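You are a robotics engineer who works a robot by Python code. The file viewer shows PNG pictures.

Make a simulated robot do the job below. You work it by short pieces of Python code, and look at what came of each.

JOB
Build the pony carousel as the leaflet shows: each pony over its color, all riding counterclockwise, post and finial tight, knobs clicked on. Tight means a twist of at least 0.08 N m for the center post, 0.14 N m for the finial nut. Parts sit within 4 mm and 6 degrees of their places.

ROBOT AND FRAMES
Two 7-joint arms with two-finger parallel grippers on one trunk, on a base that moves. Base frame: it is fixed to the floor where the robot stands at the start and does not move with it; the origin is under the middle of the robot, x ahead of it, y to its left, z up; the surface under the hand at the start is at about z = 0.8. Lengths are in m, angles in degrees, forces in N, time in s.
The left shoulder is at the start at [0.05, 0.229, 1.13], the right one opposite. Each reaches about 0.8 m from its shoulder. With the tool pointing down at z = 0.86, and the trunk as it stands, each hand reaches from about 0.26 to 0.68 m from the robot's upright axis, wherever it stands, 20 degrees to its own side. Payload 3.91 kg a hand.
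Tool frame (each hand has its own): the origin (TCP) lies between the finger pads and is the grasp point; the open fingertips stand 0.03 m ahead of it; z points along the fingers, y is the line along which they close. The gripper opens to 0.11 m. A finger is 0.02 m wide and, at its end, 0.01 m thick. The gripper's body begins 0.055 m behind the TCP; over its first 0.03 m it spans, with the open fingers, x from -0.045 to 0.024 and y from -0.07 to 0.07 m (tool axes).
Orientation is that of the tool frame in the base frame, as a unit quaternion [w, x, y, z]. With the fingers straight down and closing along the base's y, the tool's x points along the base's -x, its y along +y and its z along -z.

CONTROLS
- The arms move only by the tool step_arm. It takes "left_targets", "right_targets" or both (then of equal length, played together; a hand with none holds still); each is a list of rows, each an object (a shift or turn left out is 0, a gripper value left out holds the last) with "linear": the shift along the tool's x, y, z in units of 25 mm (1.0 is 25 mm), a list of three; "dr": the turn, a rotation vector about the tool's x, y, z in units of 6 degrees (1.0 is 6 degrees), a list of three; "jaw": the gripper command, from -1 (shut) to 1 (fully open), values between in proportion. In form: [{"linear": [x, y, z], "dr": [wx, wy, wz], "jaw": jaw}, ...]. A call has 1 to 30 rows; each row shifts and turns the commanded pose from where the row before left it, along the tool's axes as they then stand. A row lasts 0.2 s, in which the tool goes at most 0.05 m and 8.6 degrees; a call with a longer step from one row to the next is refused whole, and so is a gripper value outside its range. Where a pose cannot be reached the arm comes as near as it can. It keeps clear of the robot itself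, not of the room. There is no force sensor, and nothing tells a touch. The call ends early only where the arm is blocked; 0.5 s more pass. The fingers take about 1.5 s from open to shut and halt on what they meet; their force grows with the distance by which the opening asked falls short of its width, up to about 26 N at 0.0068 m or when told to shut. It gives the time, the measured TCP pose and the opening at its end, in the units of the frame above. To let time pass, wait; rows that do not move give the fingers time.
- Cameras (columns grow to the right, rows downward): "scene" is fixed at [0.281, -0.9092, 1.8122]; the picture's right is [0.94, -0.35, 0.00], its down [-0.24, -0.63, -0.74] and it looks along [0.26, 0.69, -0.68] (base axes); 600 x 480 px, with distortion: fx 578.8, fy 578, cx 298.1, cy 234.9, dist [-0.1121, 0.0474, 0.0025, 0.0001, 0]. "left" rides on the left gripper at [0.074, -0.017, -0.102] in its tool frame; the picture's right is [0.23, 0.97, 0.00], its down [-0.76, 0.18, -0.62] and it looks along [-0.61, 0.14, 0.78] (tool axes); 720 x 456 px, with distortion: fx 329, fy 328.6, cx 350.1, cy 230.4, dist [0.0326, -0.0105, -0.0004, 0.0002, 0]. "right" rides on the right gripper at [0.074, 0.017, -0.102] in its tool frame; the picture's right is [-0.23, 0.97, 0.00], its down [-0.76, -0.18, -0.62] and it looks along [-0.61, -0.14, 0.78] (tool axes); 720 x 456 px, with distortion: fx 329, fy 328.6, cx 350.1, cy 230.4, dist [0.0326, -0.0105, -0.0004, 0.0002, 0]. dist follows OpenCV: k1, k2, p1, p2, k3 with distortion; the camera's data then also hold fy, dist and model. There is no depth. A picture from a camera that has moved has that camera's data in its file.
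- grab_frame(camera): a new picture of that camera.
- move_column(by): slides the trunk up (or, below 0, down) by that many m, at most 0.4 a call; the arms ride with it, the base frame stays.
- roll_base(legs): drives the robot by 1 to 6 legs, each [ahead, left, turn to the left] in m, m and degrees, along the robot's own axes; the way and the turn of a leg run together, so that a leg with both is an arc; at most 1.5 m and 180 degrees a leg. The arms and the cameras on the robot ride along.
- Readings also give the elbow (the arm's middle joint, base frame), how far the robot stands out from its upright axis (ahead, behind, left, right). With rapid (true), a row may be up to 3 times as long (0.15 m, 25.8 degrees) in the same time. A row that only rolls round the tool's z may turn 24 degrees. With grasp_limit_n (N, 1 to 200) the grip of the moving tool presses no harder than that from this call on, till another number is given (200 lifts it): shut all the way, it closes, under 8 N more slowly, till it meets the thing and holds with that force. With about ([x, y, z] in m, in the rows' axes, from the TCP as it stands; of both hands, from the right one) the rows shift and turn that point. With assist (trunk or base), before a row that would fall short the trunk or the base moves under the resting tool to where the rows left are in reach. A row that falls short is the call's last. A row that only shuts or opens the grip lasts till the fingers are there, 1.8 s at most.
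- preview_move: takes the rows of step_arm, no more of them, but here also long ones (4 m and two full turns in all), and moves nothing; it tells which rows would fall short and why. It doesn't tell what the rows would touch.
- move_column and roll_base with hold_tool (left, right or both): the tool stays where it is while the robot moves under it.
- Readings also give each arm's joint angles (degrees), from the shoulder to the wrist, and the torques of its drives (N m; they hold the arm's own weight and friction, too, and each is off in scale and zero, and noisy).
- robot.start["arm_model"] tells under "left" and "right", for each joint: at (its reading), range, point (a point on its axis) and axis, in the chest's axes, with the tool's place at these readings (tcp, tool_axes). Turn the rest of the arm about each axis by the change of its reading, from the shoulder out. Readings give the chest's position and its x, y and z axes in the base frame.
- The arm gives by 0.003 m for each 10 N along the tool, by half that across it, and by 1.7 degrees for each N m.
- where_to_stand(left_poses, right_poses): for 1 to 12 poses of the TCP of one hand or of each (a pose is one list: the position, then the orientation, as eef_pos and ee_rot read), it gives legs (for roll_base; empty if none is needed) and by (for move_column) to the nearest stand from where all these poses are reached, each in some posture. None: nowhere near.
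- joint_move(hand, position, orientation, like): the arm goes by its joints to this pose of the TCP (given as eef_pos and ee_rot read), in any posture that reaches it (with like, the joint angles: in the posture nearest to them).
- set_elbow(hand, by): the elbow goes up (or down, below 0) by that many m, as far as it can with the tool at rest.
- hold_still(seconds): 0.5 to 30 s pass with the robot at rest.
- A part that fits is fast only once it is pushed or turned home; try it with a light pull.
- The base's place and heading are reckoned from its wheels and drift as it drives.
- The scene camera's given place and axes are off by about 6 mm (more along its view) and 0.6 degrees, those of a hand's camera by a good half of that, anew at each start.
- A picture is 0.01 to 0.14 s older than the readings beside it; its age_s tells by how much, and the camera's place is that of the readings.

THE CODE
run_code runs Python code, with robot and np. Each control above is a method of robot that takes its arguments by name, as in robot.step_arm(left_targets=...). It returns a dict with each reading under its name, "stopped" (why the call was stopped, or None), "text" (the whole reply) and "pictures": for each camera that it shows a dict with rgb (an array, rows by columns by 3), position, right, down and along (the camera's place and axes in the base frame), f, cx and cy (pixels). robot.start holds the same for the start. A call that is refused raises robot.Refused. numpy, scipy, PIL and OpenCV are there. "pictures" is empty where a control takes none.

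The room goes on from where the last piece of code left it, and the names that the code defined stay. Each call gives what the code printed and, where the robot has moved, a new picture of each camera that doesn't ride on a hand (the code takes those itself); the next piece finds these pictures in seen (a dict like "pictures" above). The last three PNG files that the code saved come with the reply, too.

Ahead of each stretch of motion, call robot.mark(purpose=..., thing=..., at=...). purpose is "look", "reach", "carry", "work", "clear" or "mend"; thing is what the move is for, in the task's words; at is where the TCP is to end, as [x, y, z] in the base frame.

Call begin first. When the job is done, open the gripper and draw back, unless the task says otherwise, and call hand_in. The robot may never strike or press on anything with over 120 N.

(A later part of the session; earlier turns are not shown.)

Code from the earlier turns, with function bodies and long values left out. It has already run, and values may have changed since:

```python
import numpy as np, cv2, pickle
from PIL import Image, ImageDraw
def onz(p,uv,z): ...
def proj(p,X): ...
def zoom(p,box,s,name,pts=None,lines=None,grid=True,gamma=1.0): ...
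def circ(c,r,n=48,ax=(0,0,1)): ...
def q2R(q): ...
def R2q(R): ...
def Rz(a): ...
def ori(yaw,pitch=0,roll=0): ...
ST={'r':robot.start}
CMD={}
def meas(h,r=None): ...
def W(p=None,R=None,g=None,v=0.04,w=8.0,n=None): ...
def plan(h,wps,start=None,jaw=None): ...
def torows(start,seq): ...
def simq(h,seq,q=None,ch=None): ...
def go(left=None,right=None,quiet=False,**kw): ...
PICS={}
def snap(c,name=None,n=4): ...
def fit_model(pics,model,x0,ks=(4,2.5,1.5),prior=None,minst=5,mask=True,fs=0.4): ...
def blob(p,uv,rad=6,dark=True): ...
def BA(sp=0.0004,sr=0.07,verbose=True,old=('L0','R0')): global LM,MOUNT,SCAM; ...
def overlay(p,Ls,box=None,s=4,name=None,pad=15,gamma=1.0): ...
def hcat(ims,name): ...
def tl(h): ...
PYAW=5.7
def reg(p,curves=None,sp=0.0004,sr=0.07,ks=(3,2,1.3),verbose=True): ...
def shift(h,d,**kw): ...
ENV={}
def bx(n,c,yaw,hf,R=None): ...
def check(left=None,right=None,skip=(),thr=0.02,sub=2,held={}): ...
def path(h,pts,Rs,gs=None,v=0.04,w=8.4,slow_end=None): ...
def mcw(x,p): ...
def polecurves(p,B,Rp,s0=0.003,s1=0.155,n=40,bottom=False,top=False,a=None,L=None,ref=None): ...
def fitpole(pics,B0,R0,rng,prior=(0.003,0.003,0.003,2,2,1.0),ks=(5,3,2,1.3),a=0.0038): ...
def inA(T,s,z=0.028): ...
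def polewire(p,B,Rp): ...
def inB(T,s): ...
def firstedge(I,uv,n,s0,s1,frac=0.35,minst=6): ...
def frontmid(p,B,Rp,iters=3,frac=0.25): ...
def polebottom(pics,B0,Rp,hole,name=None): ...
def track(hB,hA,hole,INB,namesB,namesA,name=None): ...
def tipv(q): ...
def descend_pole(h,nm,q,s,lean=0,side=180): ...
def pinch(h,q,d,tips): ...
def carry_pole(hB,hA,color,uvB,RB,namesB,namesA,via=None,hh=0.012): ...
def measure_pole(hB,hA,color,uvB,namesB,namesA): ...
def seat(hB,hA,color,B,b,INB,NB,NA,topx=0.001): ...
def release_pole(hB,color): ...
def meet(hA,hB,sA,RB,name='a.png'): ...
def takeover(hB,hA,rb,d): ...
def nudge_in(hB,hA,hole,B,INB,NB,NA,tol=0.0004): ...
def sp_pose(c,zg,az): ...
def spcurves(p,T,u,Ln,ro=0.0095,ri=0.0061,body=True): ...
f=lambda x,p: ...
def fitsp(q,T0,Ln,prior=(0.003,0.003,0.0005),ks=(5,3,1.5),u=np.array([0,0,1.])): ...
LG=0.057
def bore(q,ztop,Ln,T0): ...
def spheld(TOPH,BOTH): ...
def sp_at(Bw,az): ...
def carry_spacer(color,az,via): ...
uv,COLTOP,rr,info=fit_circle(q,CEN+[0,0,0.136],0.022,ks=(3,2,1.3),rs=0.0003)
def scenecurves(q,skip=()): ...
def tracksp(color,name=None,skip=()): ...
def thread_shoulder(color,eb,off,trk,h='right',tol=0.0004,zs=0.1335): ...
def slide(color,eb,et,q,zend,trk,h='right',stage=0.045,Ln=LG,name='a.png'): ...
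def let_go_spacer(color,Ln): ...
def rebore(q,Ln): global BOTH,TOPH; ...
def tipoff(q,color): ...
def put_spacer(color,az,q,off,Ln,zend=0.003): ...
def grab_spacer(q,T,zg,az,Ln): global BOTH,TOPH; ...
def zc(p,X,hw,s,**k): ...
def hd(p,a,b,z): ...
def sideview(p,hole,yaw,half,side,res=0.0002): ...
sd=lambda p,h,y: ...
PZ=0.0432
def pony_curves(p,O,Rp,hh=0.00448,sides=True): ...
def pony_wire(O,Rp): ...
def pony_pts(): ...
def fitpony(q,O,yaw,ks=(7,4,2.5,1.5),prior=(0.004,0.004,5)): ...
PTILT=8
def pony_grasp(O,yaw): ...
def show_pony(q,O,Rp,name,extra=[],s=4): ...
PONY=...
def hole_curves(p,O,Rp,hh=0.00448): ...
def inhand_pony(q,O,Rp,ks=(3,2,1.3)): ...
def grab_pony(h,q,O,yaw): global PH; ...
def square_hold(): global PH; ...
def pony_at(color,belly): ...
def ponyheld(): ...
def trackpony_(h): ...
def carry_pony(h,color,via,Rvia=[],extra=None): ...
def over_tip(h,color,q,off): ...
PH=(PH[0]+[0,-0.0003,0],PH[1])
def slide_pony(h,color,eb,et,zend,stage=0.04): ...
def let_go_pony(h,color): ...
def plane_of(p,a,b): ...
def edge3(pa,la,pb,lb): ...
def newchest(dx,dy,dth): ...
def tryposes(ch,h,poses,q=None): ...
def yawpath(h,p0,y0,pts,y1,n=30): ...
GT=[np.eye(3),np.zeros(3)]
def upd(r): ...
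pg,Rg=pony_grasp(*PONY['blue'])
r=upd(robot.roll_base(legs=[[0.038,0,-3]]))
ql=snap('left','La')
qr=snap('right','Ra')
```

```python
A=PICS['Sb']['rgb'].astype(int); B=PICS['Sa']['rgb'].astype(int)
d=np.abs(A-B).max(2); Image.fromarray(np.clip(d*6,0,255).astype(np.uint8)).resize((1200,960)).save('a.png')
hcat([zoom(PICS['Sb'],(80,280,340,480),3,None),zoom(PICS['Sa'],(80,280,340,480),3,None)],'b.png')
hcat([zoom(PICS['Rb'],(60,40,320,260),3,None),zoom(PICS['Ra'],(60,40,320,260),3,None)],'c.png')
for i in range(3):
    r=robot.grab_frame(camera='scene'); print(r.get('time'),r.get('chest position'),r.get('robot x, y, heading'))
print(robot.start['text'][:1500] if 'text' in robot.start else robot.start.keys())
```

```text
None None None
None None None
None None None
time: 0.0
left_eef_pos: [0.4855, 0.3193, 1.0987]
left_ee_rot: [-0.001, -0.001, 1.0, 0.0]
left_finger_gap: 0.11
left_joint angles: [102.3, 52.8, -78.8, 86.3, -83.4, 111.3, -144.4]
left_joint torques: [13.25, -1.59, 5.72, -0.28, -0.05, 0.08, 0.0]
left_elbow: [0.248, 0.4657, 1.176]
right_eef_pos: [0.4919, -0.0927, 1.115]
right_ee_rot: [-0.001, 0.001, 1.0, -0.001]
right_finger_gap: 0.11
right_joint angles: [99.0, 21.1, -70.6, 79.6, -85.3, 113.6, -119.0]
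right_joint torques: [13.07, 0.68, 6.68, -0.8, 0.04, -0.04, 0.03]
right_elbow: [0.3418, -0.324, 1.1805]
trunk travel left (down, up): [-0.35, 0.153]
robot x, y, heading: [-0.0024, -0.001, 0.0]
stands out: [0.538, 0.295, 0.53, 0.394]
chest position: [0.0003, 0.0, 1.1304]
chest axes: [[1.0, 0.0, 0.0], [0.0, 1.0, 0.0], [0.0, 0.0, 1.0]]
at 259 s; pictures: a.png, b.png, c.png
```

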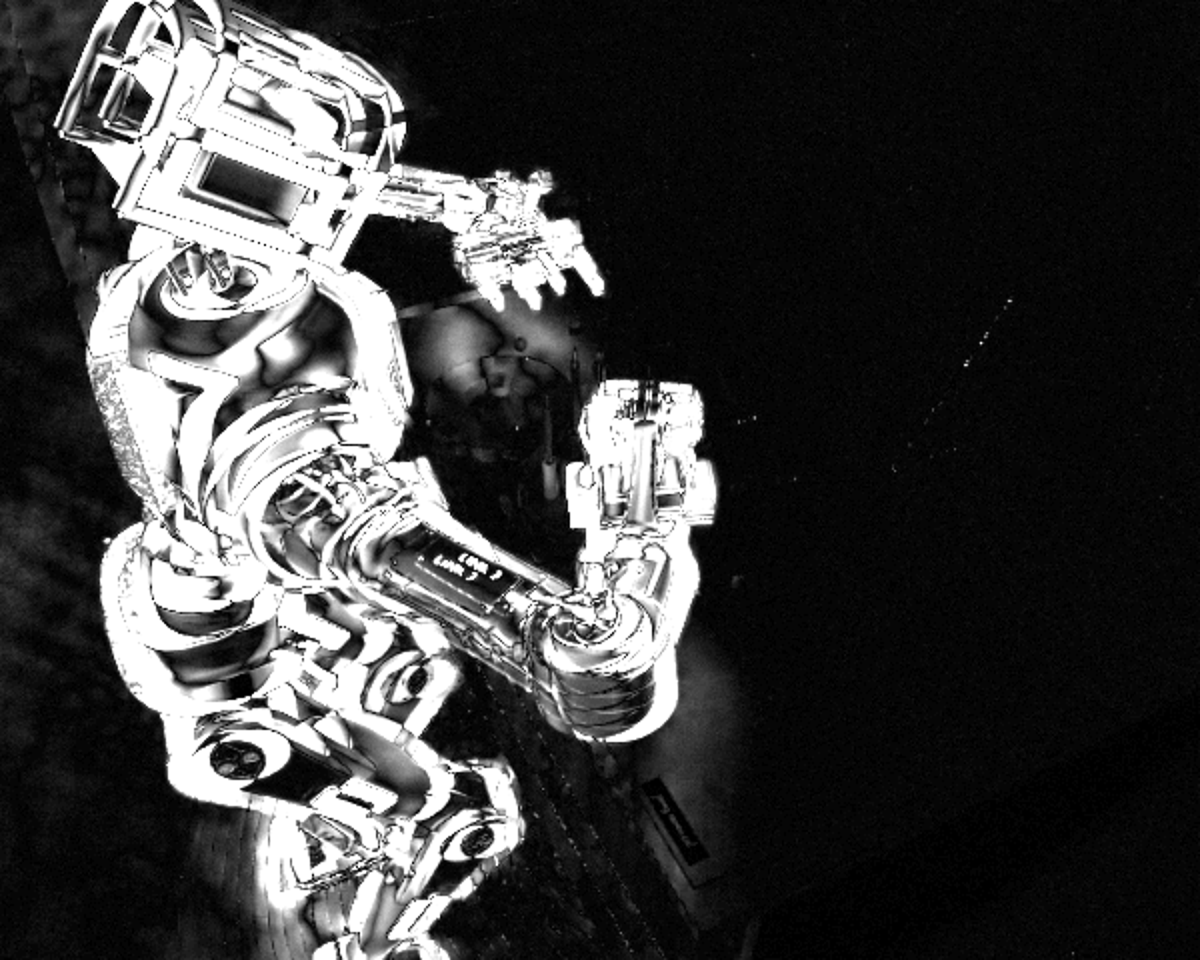

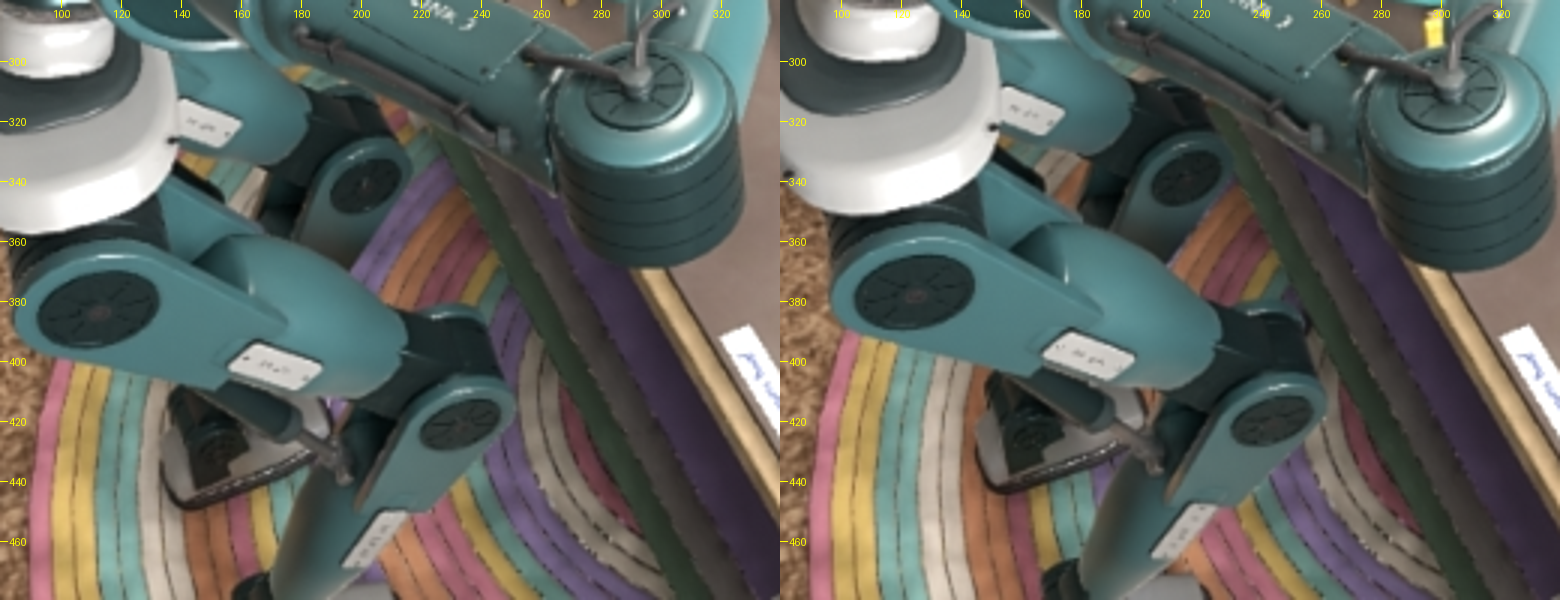

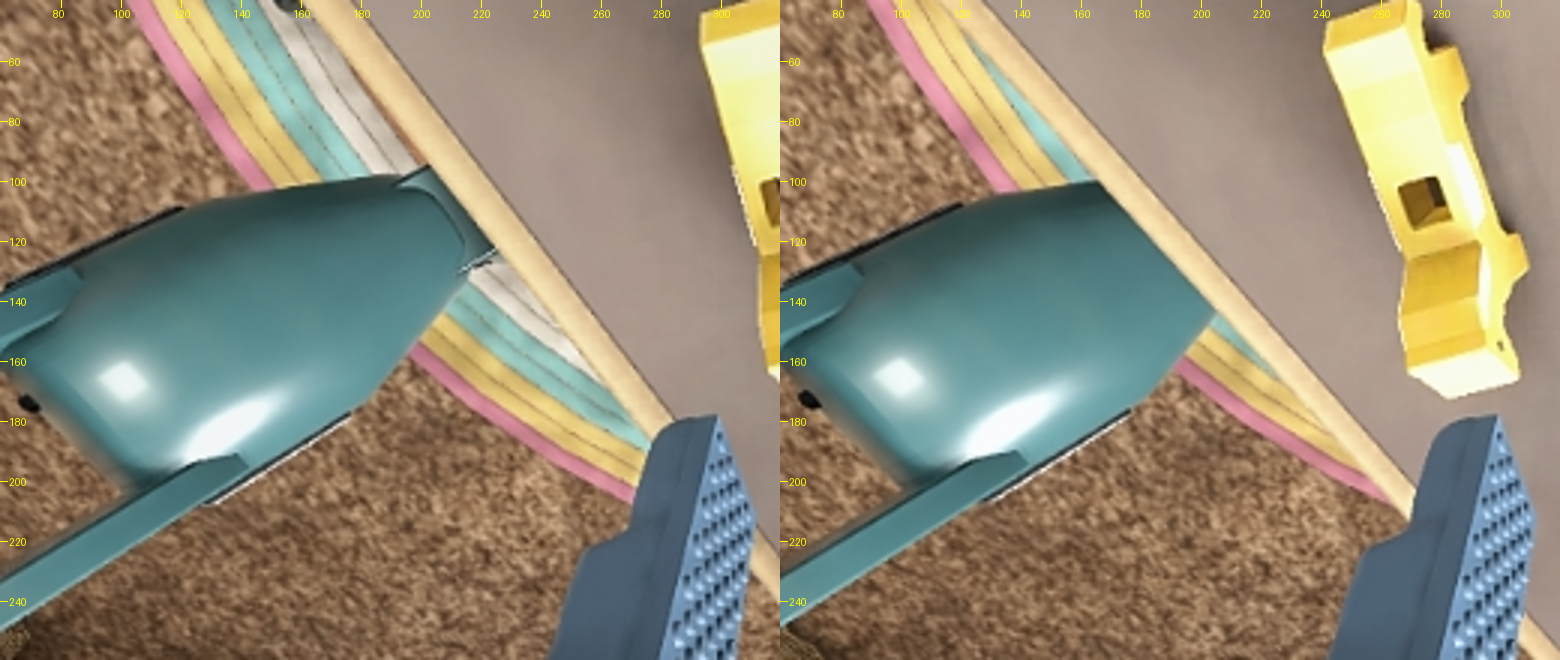

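```python
robot.mark(purpose='mend',thing='knees clear of the table',at=(meas('left')[0]+[0,0,0.015]).tolist())
r=upd(robot.move_column(by=0.015)); print(r['text'])
ql=snap('left','La2'); qr=snap('right','Ra2'); qs=snap('scene','Sa2')
hcat([zoom(PICS['Sa'],(150,290,290,450),5,None),zoom(PICS['Sa2'],(150,290,290,450),5,None)],'a.png')
overlay(ql,scenecurves(ql),box=(250,0,520,280),s=4,name='b.png')
```

```text
time: 259.5
left_eef_pos: [0.6874, 0.2974, 1.0096]
left_ee_rot: [0.462, 0.538, -0.506, 0.491]
left_finger_gap: 0.0752
left_joint angles: [52.5, 72.9, -66.0, 100.2, -13.1, 61.7, -98.6]
left_joint torques: [9.79, 5.2, 6.96, 1.9, 0.91, 0.31, 0.04]
left_elbow: [0.399, 0.5925, 1.08]
right_eef_pos: [0.6262, -0.1487, 0.9784]
right_ee_rot: [-0.044, 0.797, 0.599, 0.056]
right_finger_gap: 0.0421
right_joint angles: [111.1, 66.8, -108.1, 130.5, -81.3, 77.8, -10.3]
right_joint torques: [7.21, -1.58, 6.89, -1.15, 0.16, -0.1, 0.05]
right_elbow: [0.4684, -0.434, 1.1864]
trunk travel left (down, up): [-0.363, 0.14]
robot x, y, heading: [0.2716, 0.0681, 1.7]
stands out: [0.474, 0.295, 0.583, 0.571]
chest position: [0.2716, 0.0667, 1.1419]
chest axes: [[0.9996, 0.027, 0.0], [-0.027, 0.9996, 0.0], [0.0, 0.0, 1.0]]
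at 259 s; pictures: scene, a.png, b.png
```

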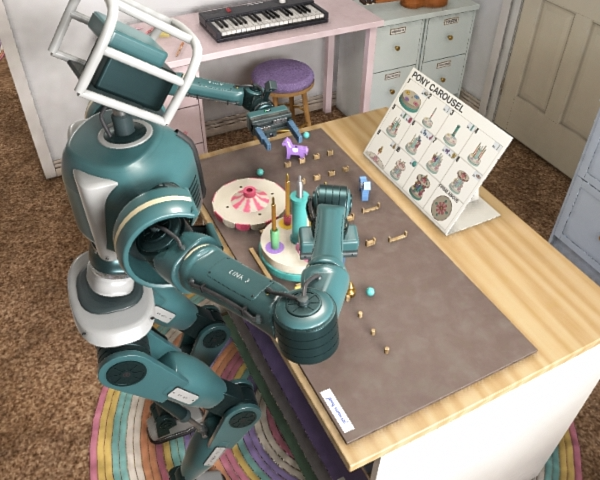

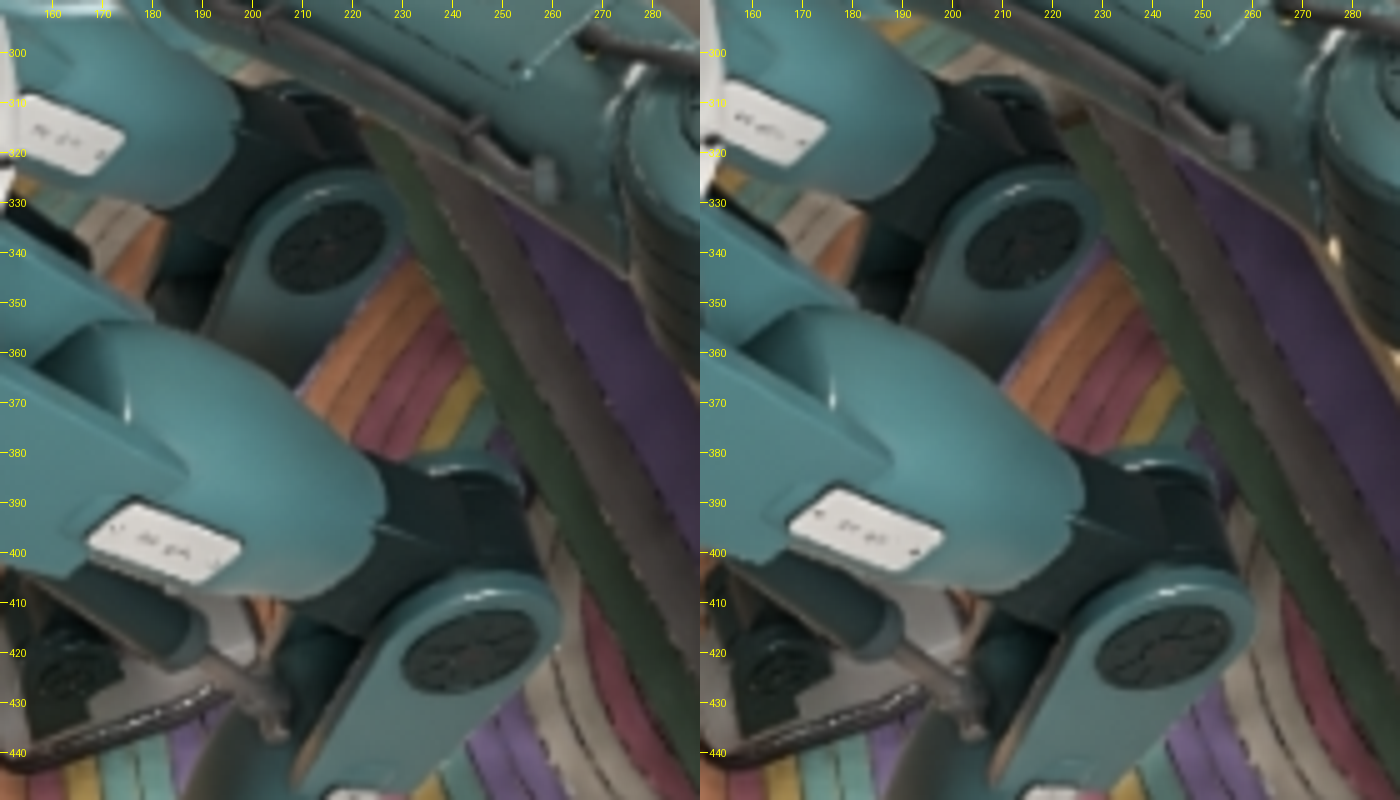

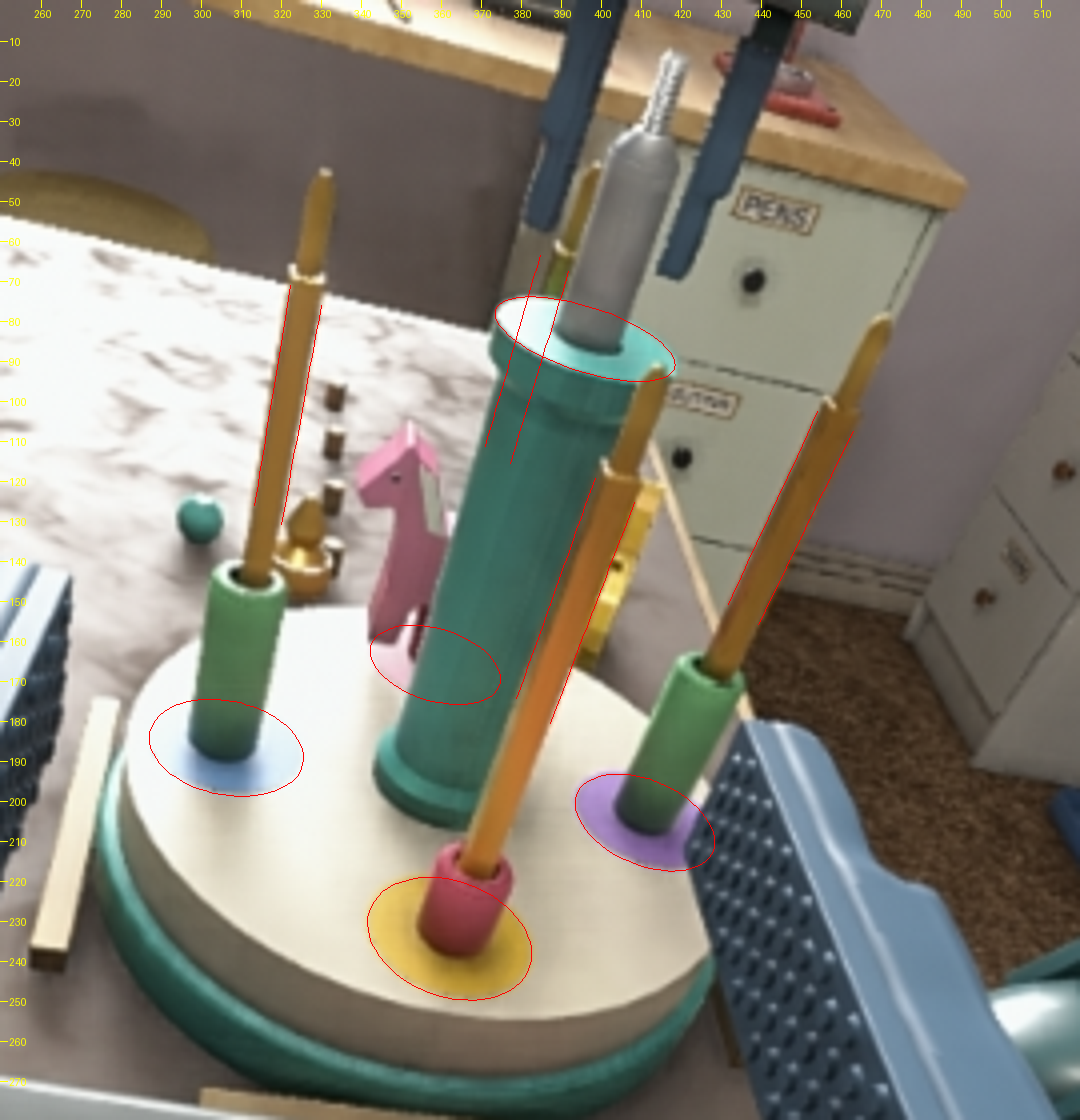

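```python
def cur2(q): return [circ(LM[k],0.0229,60) for k in ('purple','yellow','blue')]+[circ(COLTOP,0.022,80)]+sum([polecurves(q,LM[k]-[0,0,0.0245],Rz(PYAW),0.10,0.155,20,a=0.0037) for k in ('purple','yellow','blue')],[])
for k in ('Lb','La','La2'):
    q=PICS[k]; cs=cur2(q); x,info=fit_model([q],lambda x,p:[L+x for L in cs],np.zeros(3),ks=(3,2,1.3),prior=[0.003]*3); print(k,(x*1e3).round(2),info)
for k in ('Rb','Ra','Ra2'):
    q=PICS[k]; O,y,info=fitpony(q,*PONY['yellow']); out=[]
    for X in ([0.7087,-0.169,0.819],[0.714,-0.224,0.819],[0.7195,-0.2787,0.819]):
        uv=blob(q,proj(q,X),9,dark=False); out.append(onz(q,uv,0.819)[:2].round(4).tolist())
    print(k,O.round(4),round(y,2),round(info['inl'],2),out)
```

```text
Lb [ 0.04  0.23 -0.84] {'n': 334, 'mad': 0.34160011158149317, 'inl': 0.8772455089820359}
La [ 0.51 -1.06 -0.61] {'n': 319, 'mad': 0.3031025753555437, 'inl': 0.877742946708464}
La2 [ 0.15 -0.28  0.12] {'n': 327, 'mad': 0.28555488314383626, 'inl': 0.8593272171253823}
Rb [ 0.5918 -0.1006  0.807 ] -104.17 0.86 [[0.7103, -0.1691], [0.7161, -0.2245], [0.7219, -0.2805]]
Ra [ 0.5919 -0.1012  0.807 ] -104.09 0.94 [[0.7102, -0.1695], [0.7159, -0.2253], [0.7219, -0.2814]]
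Ra2 [ 0.59   -0.1015  0.807 ] -103.81 0.95 [[0.708, -0.1695], [0.7138, -0.225], [0.7199, -0.2808]]
at 259 s; pictures: none, as the robot has not moved
```

```python
bx('chest',[0.274,0.067,1.064],1.6,(0.15,0.1,0.3))
tl('left'); tl('right')
PONY['yellow']=(np.array([0.5915,-0.1012,0.807]),-104.0)
O,yaw,info=fitpony(PICS['La2'],*PONY['blue']); print(O,yaw,info); show_pony(PICS['La2'],O,Rz(yaw),'a.png')
pg,Rg=pony_grasp(*PONY['blue'])
w=path('left',[[0.80,0.26,1.0],pg+[-0.004,0,0.065],pg+[0,0,0.05]],[(0.4,ori(170,-35)),(0.95,Rg)],[(0.1,0.042)],v=0.035)
full=w+plan('left',[W(pg)],start=w[-1][:2],jaw=w[-1][2])
print(check(left=w)); check(left=full)
print(robot.preview_move(left_targets=torows(CMD['left'],full))['text'])
```

```text
[0.9098 0.2264 0.807 ] -107.03970314484124 {'n': 58, 'mad': 0.24669891503120844, 'inl': 0.9482758620689655}
left rows 22 ik err 0.0001 q end [  87.    5.  -86.   38. -103.   92.  106.] min margin [78. 28. 58. 23. 48. 22. 66.]
  close: {}
True
left rows 24 ik err 0.0001 q end [  82.    4.  -87.   36. -104.   87.  105.] min margin [78. 27. 58. 23. 48. 22. 66.]
  close: {'l:bluepony': (0.012, 23, 'f+t')}
every row is in reach
at 259 s; pictures: scene, a.png
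```

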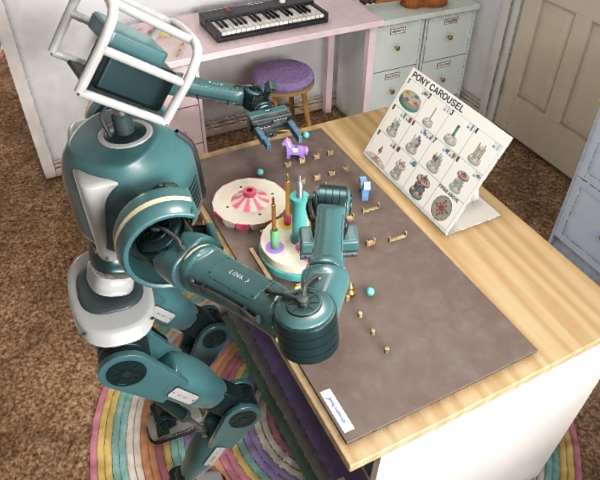

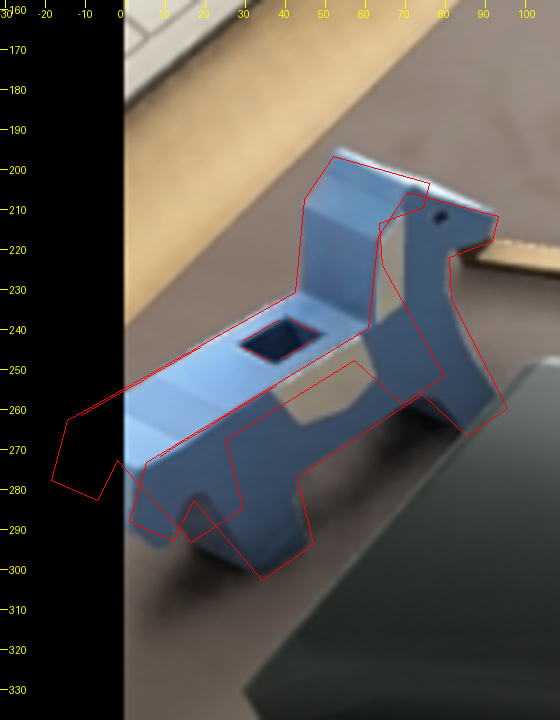

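```python
PONY['blue']=(O,yaw); pg,Rg=pony_grasp(*PONY['blue'])
w=path('left',[[0.80,0.26,1.0],pg+[-0.004,0,0.065],pg+[0,0,0.05]],[(0.4,ori(170,-35)),(0.95,Rg)],[(0.1,0.042)],v=0.035)
assert check(left=w)
robot.mark(purpose='reach',thing='blue pony',at=pg.tolist())
go(left=w)
h='left'; q=snap(h); O,yaw,info=fitpony(q,*PONY['blue']); print(O,yaw,info); show_pony(q,O,Rz(yaw),'a.png'); Image.fromarray(q['rgb']).save('b.png')
```

```text
left rows 22 ik err 0.0001 q end [  87.    4.  -86.   37. -103.   92.  104.] min margin [78. 27. 57. 24. 48. 22. 68.]
  close: {}
t 264.9 stopped None chest [0.2727, 0.0668, 1.1399]
  left [0.8994 0.1955 0.935 ] z [ 0.038  0.13  -0.991] gap 0.0426  err mm [-1.3 -1.1  1.3] deg [-0.18  0.17 -0.15] 
     q [86.1, 4.5, -83.5, 37.7, -104.8, 92.7, 104.0] tq [18.57, -0.79, 3.98, 0.86, -0.13, 0.12, -0.01]
[0.9074 0.2278 0.807 ] -106.00519032778733 {'n': 64, 'mad': 0.33139238898465084, 'inl': 0.75}
at 265 s; pictures: scene, a.png, b.png
```

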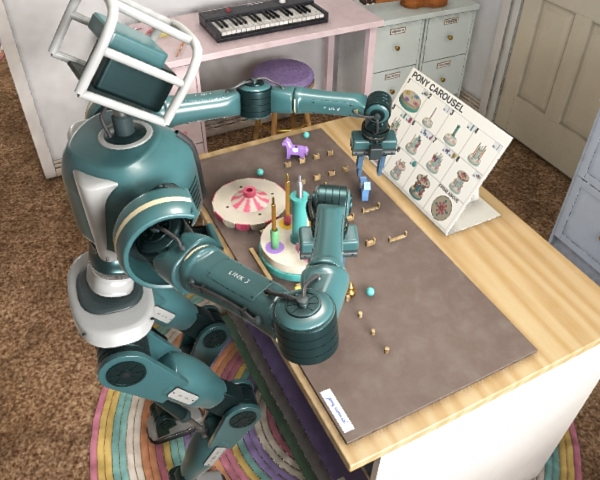

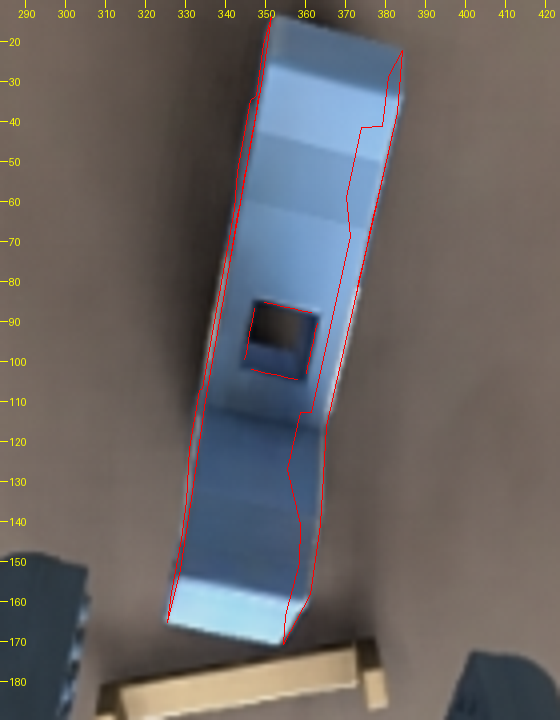

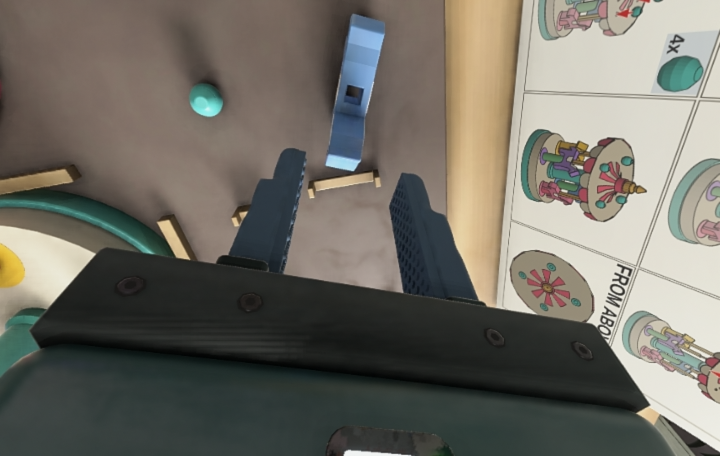

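```python
PICS['Lblue']=q
q=grab_pony(h,q,O,yaw); square_hold(); print(PH)
zoom(PICS['Lblue'],(500,0,720,340),4,'b.png'); zoom(PICS['Lblue'],(175,70,240,130),10,'c.png')
```

```text
[0.908 0.227 0.807] -105.81494724459468 {'n': 64, 'mad': 0.4366621311291333, 'inl': 0.640625} d [ 0.0003 -0.0013 -0.0026]
gap 0.017
in-hand fit [0.03 0.4 ] [-0.18 -1.04  0.95] {'n': 78, 'mad': 0.3383032705710203, 'inl': 0.7948717948717948}
held [ 0.0197 -0.0001  0.08  ] axes [[-0.988, 0.01, -0.157], [0.009, 1.0, 0.008], [0.157, 0.007, -0.988]]
(array([0.0197, 0.0001, 0.08  ]), array([[-0.9876,  0.    ,  0.157 ],
       [ 0.    ,  1.    ,  0.    ],
       [-0.157 ,  0.    , -0.9876]]))
at 268 s; pictures: scene, a.png, b.png, c.png
```

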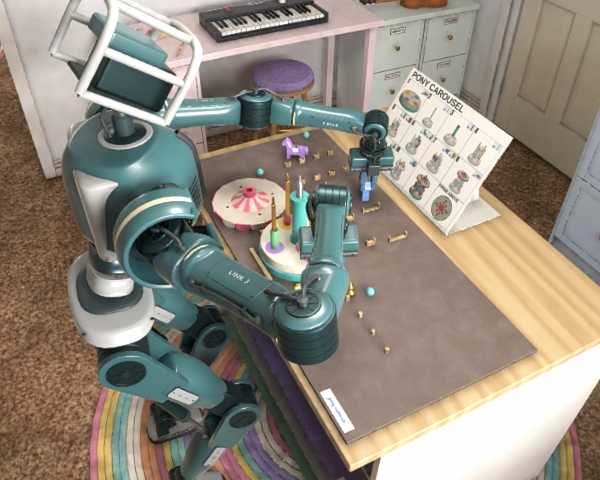

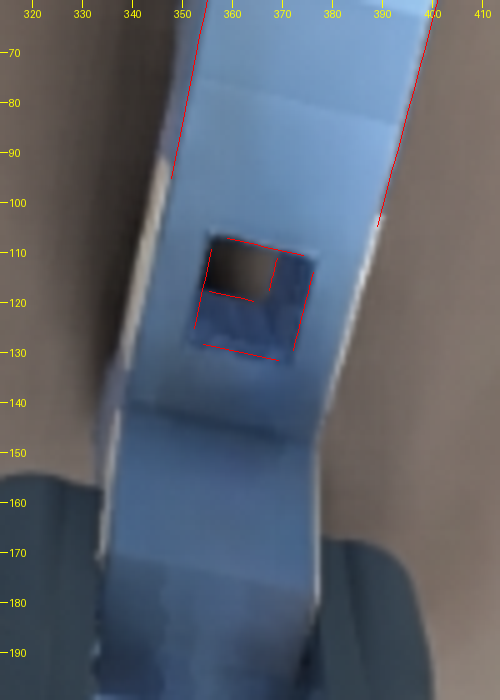

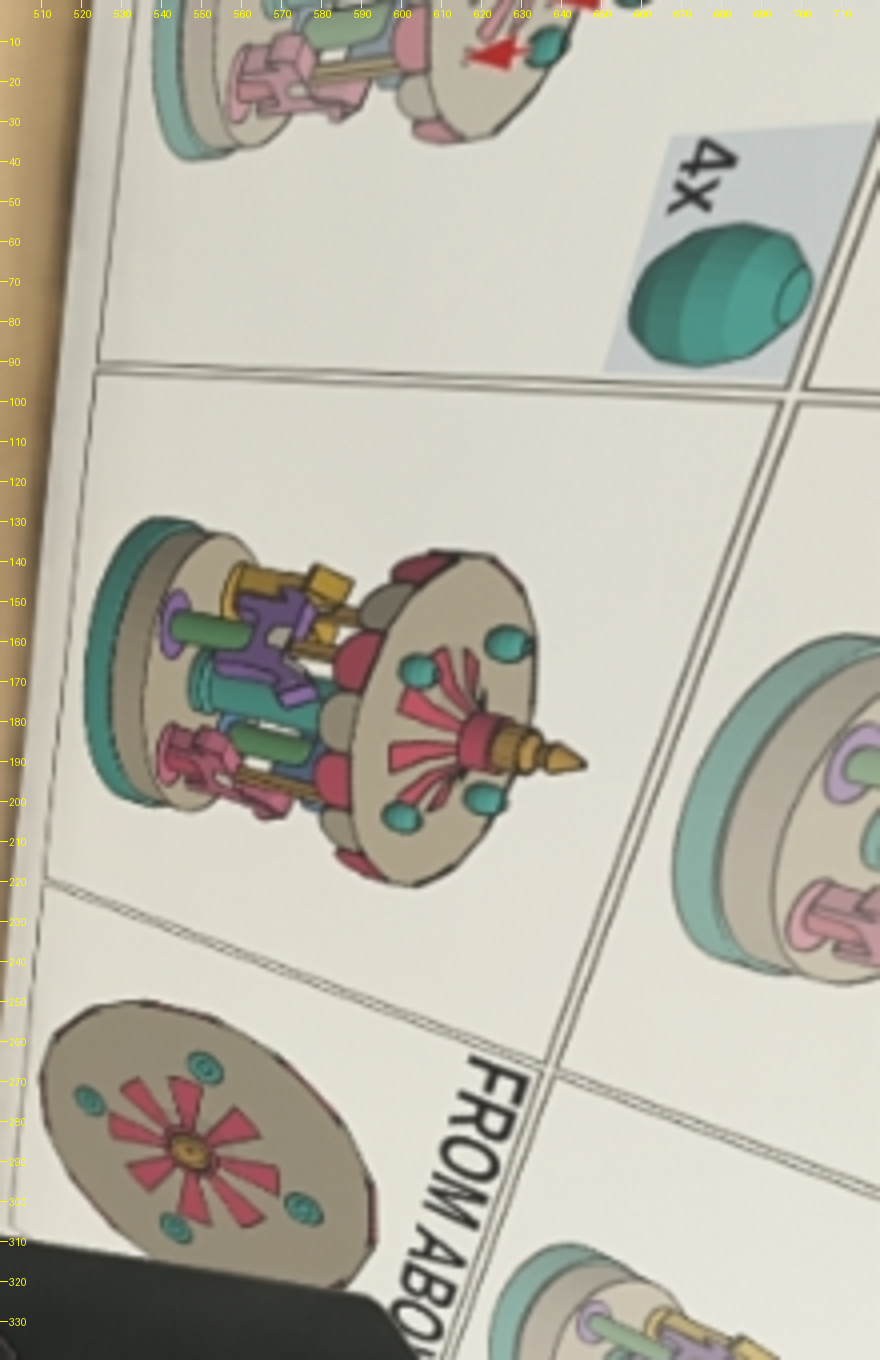

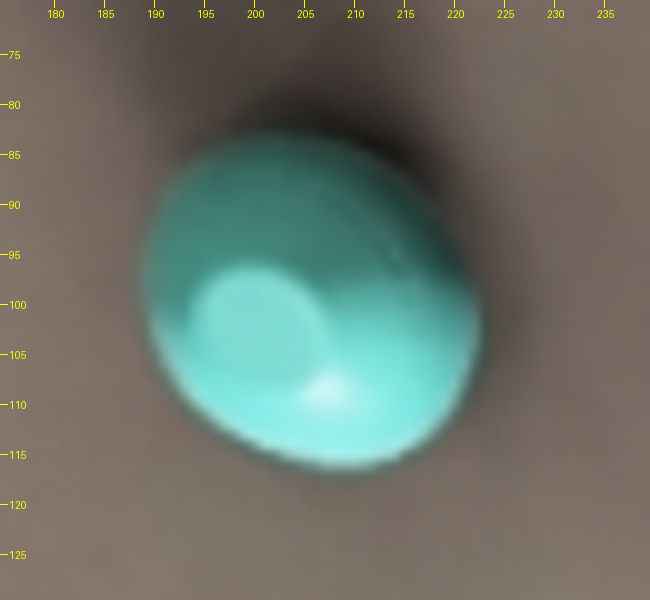

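```python
p0=CMD['left'][0].copy()
q,off=carry_pony('left','blue',[p0+[-0.004,0,0.05],[0.84,0.17,1.06],[0.78,0.13,1.105]],[(0.55,ori(175,-9))])
```

```text
whole way:
left rows 27 ik err 0.0000 q end [ 84.  24. -78.  99. -93.  91. -13.] min margin [72. 29. 63. 38. 59. 12. 65.]
  close: {'l:pole_yellow': (0.0101, 26, 'rail'), 'l:post': (0.0109, 26, 'rail'), 'l:pole_blue': (0.0137, 26, 'f+t')}
left rows 22 ik err 0.0000 q end [ 96.  20. -72.  87. -83. 102. -17.] min margin [72. 29. 63. 38. 59. 12. 65.]
  close: {'l:pole_blue': (0.0177, 21, 'held')}
t 272.6 stopped None chest [0.2728, 0.0668, 1.1399]
  left [0.7401 0.1136 1.0932] z [ 0.014 -0.156 -0.988] gap 0.017  err mm [-1.3  1.3  0.3] deg [ 0.02  0.01 -0.03] 
     q [95.4, 20.1, -71.7, 87.1, -82.7, 101.7, -16.9] tq [14.85, 0.06, 6.72, -0.48, 0.11, -0.06, 0.0]
reg left [ 0.48 -0.5   0.16] [-0.07  0.03  0.06] 344 0.41 0.65
in-hand fit [-0.06 -0.15] [ 0.19 -0.35  0.29] {'n': 78, 'mad': 0.19150209352822747, 'inl': 0.7307692307692307}
pole top offset mm [ 0.696  -0.3426] {'n': 38, 'mad': 0.28164066300938895, 'inl': 0.8157894736842105}
at 273 s; pictures: scene, b.png
```

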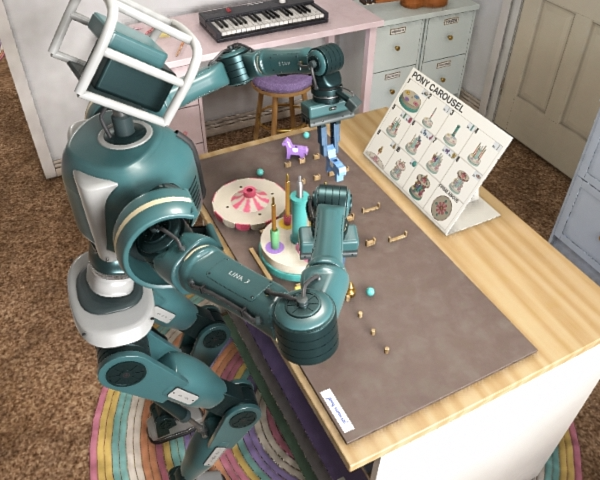

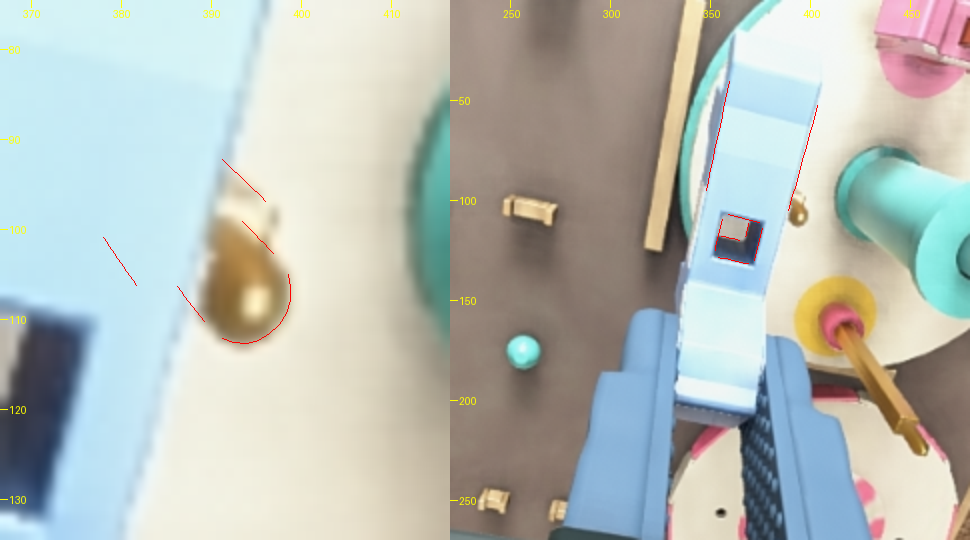

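```python
o2=tipoff(q,'blue'); off=(off+o2)/2*0.9; print(off)
trk=trackpony_('left'); eb,et,q=over_tip('left','blue',q,off)
```

```text
blue tip [  0.7   -0.32 152.  ] 0.003 {'n': 61, 'mad': 0.1755855859332031, 'inl': 0.8524590163934426}
[ 0.0006 -0.0003]
belly rel hole mm [ -0.02   0.67 161.34] top [  0.09   0.76 185.54] yaw 5.5 slip [ 0.2 -0. ]
belly rel hole mm [  0.79  -1.54 137.71] top [  0.84  -1.44 161.91] yaw 5.4 slip [ 0.2 -0.1]
at 275 s; pictures: scene, a.png
```

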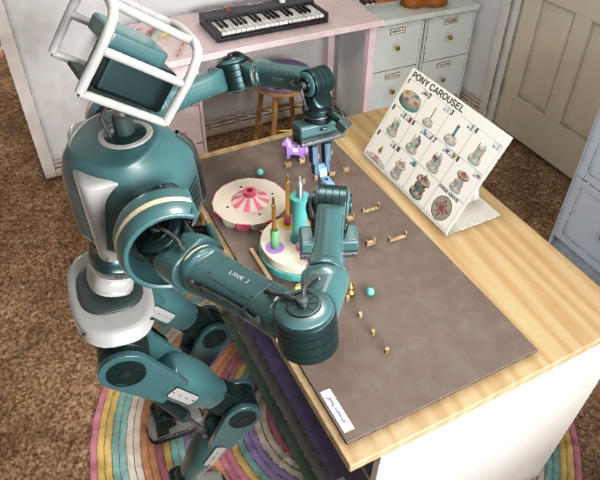

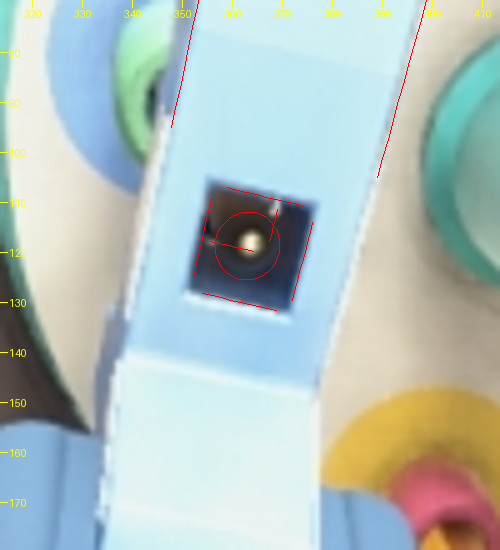

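```python
eb,et,q=thread_shoulder('blue',eb,off,trk,h='left',tol=0.00045)
if eb[2]<0.1305: eb,et,q=slide_pony('left','blue',eb,et,LG+0.003)
```

```text
belly rel hole mm [  1.38  -0.67 135.88] top [  1.45  -0.58 160.08] yaw 5.4 slip [ 0.2 -0.1]
belly rel hole mm [  0.66  -0.31 135.58] top [  0.71  -0.23 159.78] yaw 5.5 slip [ 0.1 -0.1]
belly rel hole mm [  0.39  -0.27 128.56] top [  0.47  -0.19 152.76] yaw 5.4 slip [ 0.1 -0.1]
belly rel hole mm [ 0.87  0.78 94.4 ] top [  0.93   0.88 118.6 ] yaw 5.4 slip [ 0.6 -0.5]
belly rel hole mm [-0.01 -0.25 60.67] top [ 0.06 -0.18 84.87] yaw 5.4 slip [ 0.2 -0.5]
t 279.2 stopped None chest [0.2728, 0.0668, 1.1399]
  left [0.7167 0.1093 0.9695] z [ 0.012 -0.159 -0.987] gap 0.017  err mm [-0.2 -0.6 -2.6] deg [-0.15  0.17  0.12] 
     q [83.2, 24.3, -78.5, 98.4, -92.7, 90.6, -12.9] tq [14.68, -0.88, 6.6, 0.37, -0.04, -0.15, -0.05]
at 279 s; pictures: scene, a.png
```

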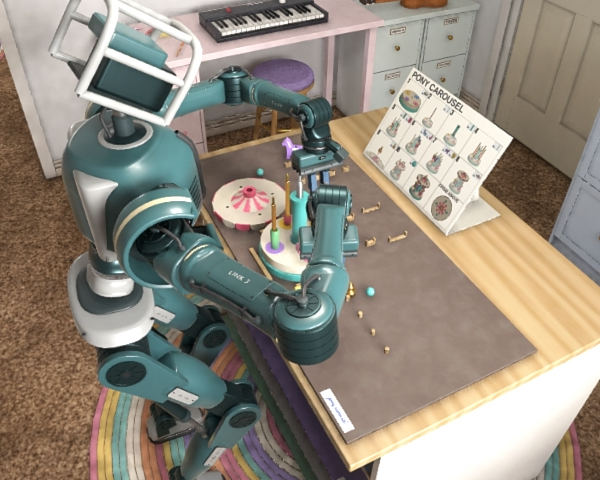

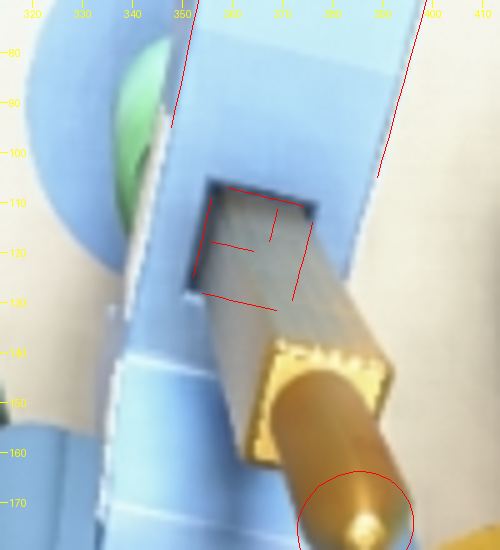

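```python
go(left=[shift('left',[0,0,-0.0025],v=0.003)],quiet=True); trk('blue')
let_go_pony('left','blue'); tl('right')
q=snap('left'); Image.fromarray(q['rgb']).save('a.png')
O,yaw,info=fitpony(q,np.r_[LM['blue'][:2],0.854+LG-0.019],PYAW+90,ks=(4,2.5,1.5)); print('blue pony at',O-LM['blue'],yaw,info)
p0=CMD['left'][0].copy(); pg,Rg=pony_grasp(*PONY['purple'])
wl=path('left',[p0+[0.001,0.006,0.045],p0+[0.03,0.05,0.075],[0.765,0.35,1.02],pg+[0,-0.005,0.07],pg+[0,0,0.05]],[(2,CMD['left'][1]),(0.9,Rg)],[(0.5,0.042)],v=0.04)
pgy,Rgy=pony_grasp(*PONY['yellow']); wr=plan('right',[W(pgy+[0,0,0.05],Rgy,v=0.008)])
print(check(left=wl,right=wr))
```

```text
belly rel hole mm [ 0.25 -0.51 58.61] top [ 0.32 -0.42 82.81] yaw 5.4 slip [ 0.4 -0.5]
blue pony at [ 0.0006 -0.0019  0.038 ] 96.03663378884721 {'n': 56, 'mad': 0.6324327829060539, 'inl': 0.5357142857142857}
left rows 12 ik err 0.0000 q end [ 77.  65. -75.  87. -94.  85. -14.] min margin [ 80.  47.  71.  46.  70.  17. 151.]
right rows 12 ik err 0.0002 q end [ 106.   67. -112.  139.  -91.   73.   -3.] min margin [ 59.  80.  35.   5.  73.  38. 163.]
  close: {'l:head_blue': (0.0083, 0, 'f+t'), 'l:post': (0.0122, 0, 'rail'), 'l:column': (0.0163, 0, 'f+'), 'l:pole_blue': (0.0197, 0, 'f+t')}
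True
at 281 s; pictures: scene, a.png
```

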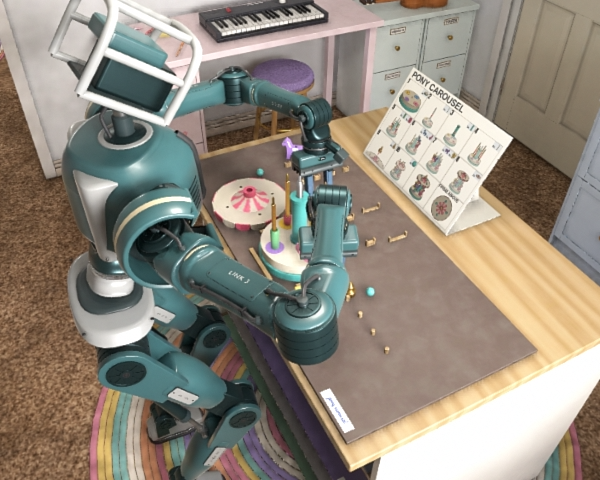

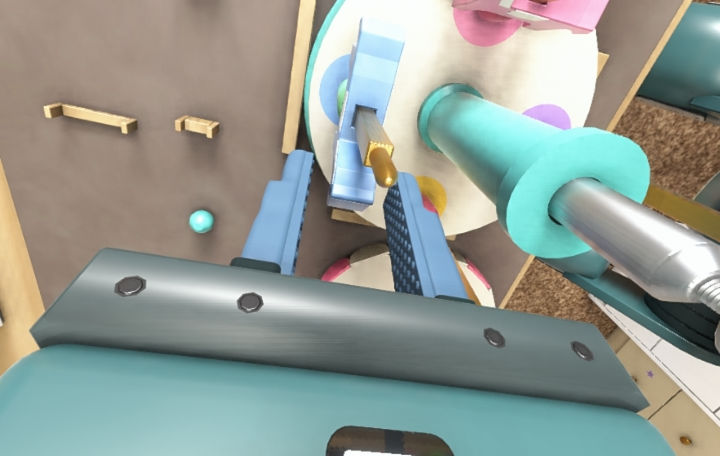

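```python
PICS['Lbl2']=q
reg(q,[circ(COLTOP,0.022,80),circ(LM['pink'],0.0229,60),circ(LM['purple'],0.0229,60)])
def side_curves(O,Rp):
    s=np.linspace(-0.028,0.008,20)[:,None]; X,Y,Z=np.eye(3); t=np.linspace(-.8,.8,9)[:,None]
    L=[Z*(PZ-0.0006)+X*s+Y*0.009,Z*(PZ-0.0006)+X*s-Y*0.009,Z*PZ+0.00448*(-X+Y*t*0.6)]
    return [O+a@Rp.T for a in L]
for z in (0.057,0.052,0.047):
    O=np.r_[LM['blue'][:2],0.854+z-0.019]
    x,info=fit_model([q],lambda x,p:side_curves(O+x[:3],Rz(PYAW+90+x[3])),np.zeros(4),ks=(4,2.5,1.5),prior=[0.002,0.002,0.02,3]); print(z,x,z+x[2],info)
O=O+x[:3]; show_pony(q,O,Rz(PYAW+90+x[3]),'a.png',s=5)
```

```text
reg left [0.19 0.67 0.56] [-0.03  0.03 -0.02] 129 0.45 0.61
0.057 [ 0.0016 -0.0018  0.0043  0.3312] 0.061282447095017914 {'n': 47, 'mad': 0.19071215968376193, 'inl': 0.7021276595744681}
0.052 [ 0.0016 -0.0018  0.0092  0.3493] 0.06118688127024438 {'n': 47, 'mad': 0.18380611105338768, 'inl': 0.7021276595744681}
0.047 [ 0.0003 -0.001   0.0075  0.4223] 0.05448274554024905 {'n': 49, 'mad': 0.18341890319143814, 'inl': 0.7959183673469388}
at 281 s; pictures: a.png
```

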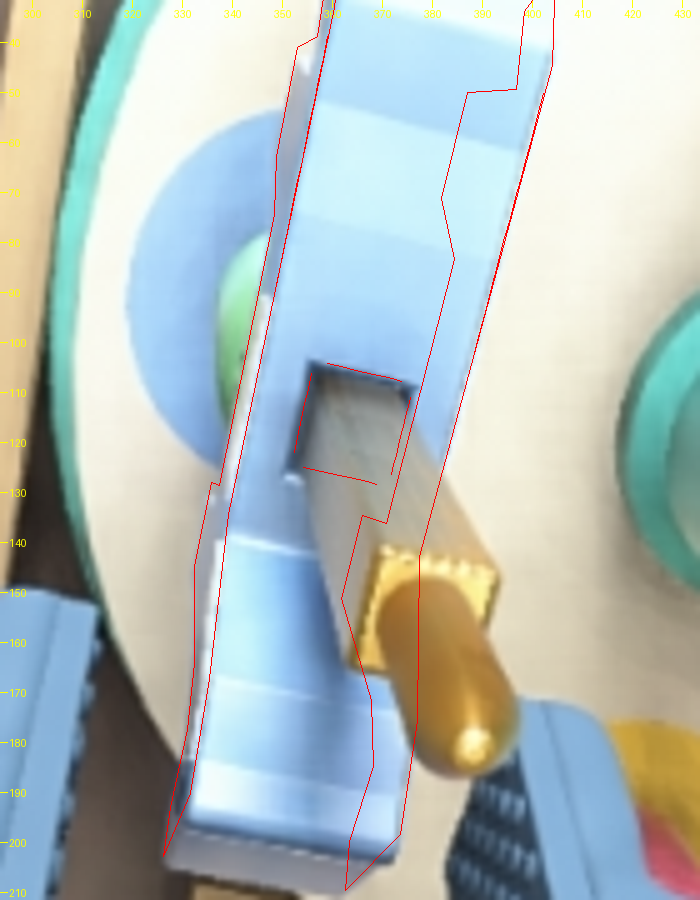

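```python
ENV.pop('bluepony',None)
robot.mark(purpose='reach',thing='purple pony and yellow pony',at=pg.tolist())
go(left=wl,right=wr)
ql=snap('left'); Ol,yl,info=fitpony(ql,*PONY['purple']); print(Ol,yl,info); show_pony(ql,Ol,Rz(yl),'a.png')
qr=snap('right'); Or,yr,info=fitpony(qr,*PONY['yellow']); print(Or,yr,info); show_pony(qr,Or,Rz(yr),'b.png'); PICS['Lpur']=ql; PICS['Ryel']=qr
hcat([Image.fromarray(ql['rgb']),Image.fromarray(qr['rgb'])],'c.png')
```

```text
t 284.0 stopped None chest [0.2739, 0.0668, 1.1421]
  left [0.7693 0.4811 0.9345] z [ 0.12  -0.073 -0.99 ] gap 0.0418  err mm [2.8 1.1 0.8] deg [ 0.16 -0.18 -0.23] 
     q [76.2, 64.5, -74.6, 85.9, -94.3, 84.6, -14.1] tq [12.41, 2.48, 6.37, 0.67, -0.01, -0.07, 0.07]
  right [ 0.5851 -0.132   0.9342] z [ 0.033  0.139 -0.99 ] gap 0.0421  err mm [ 1.1 -0.6  0.5] deg [ 0.26  0.07 -0.32] 
     q [105.1, 66.9, -111.3, 139.1, -91.2, 72.5, -3.1] tq [5.54, -1.43, 6.34, -0.95, 0.12, -0.21, -0.05]
[0.793  0.4643 0.807 ] 148.33172764922793 {'n': 64, 'mad': 0.31413252038572104, 'inl': 0.96875}
[ 0.591  -0.1013  0.807 ] -103.5314088957616 {'n': 64, 'mad': 0.41523578044867654, 'inl': 0.78125}
at 284 s; pictures: scene, a.png, b.png, c.png
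```

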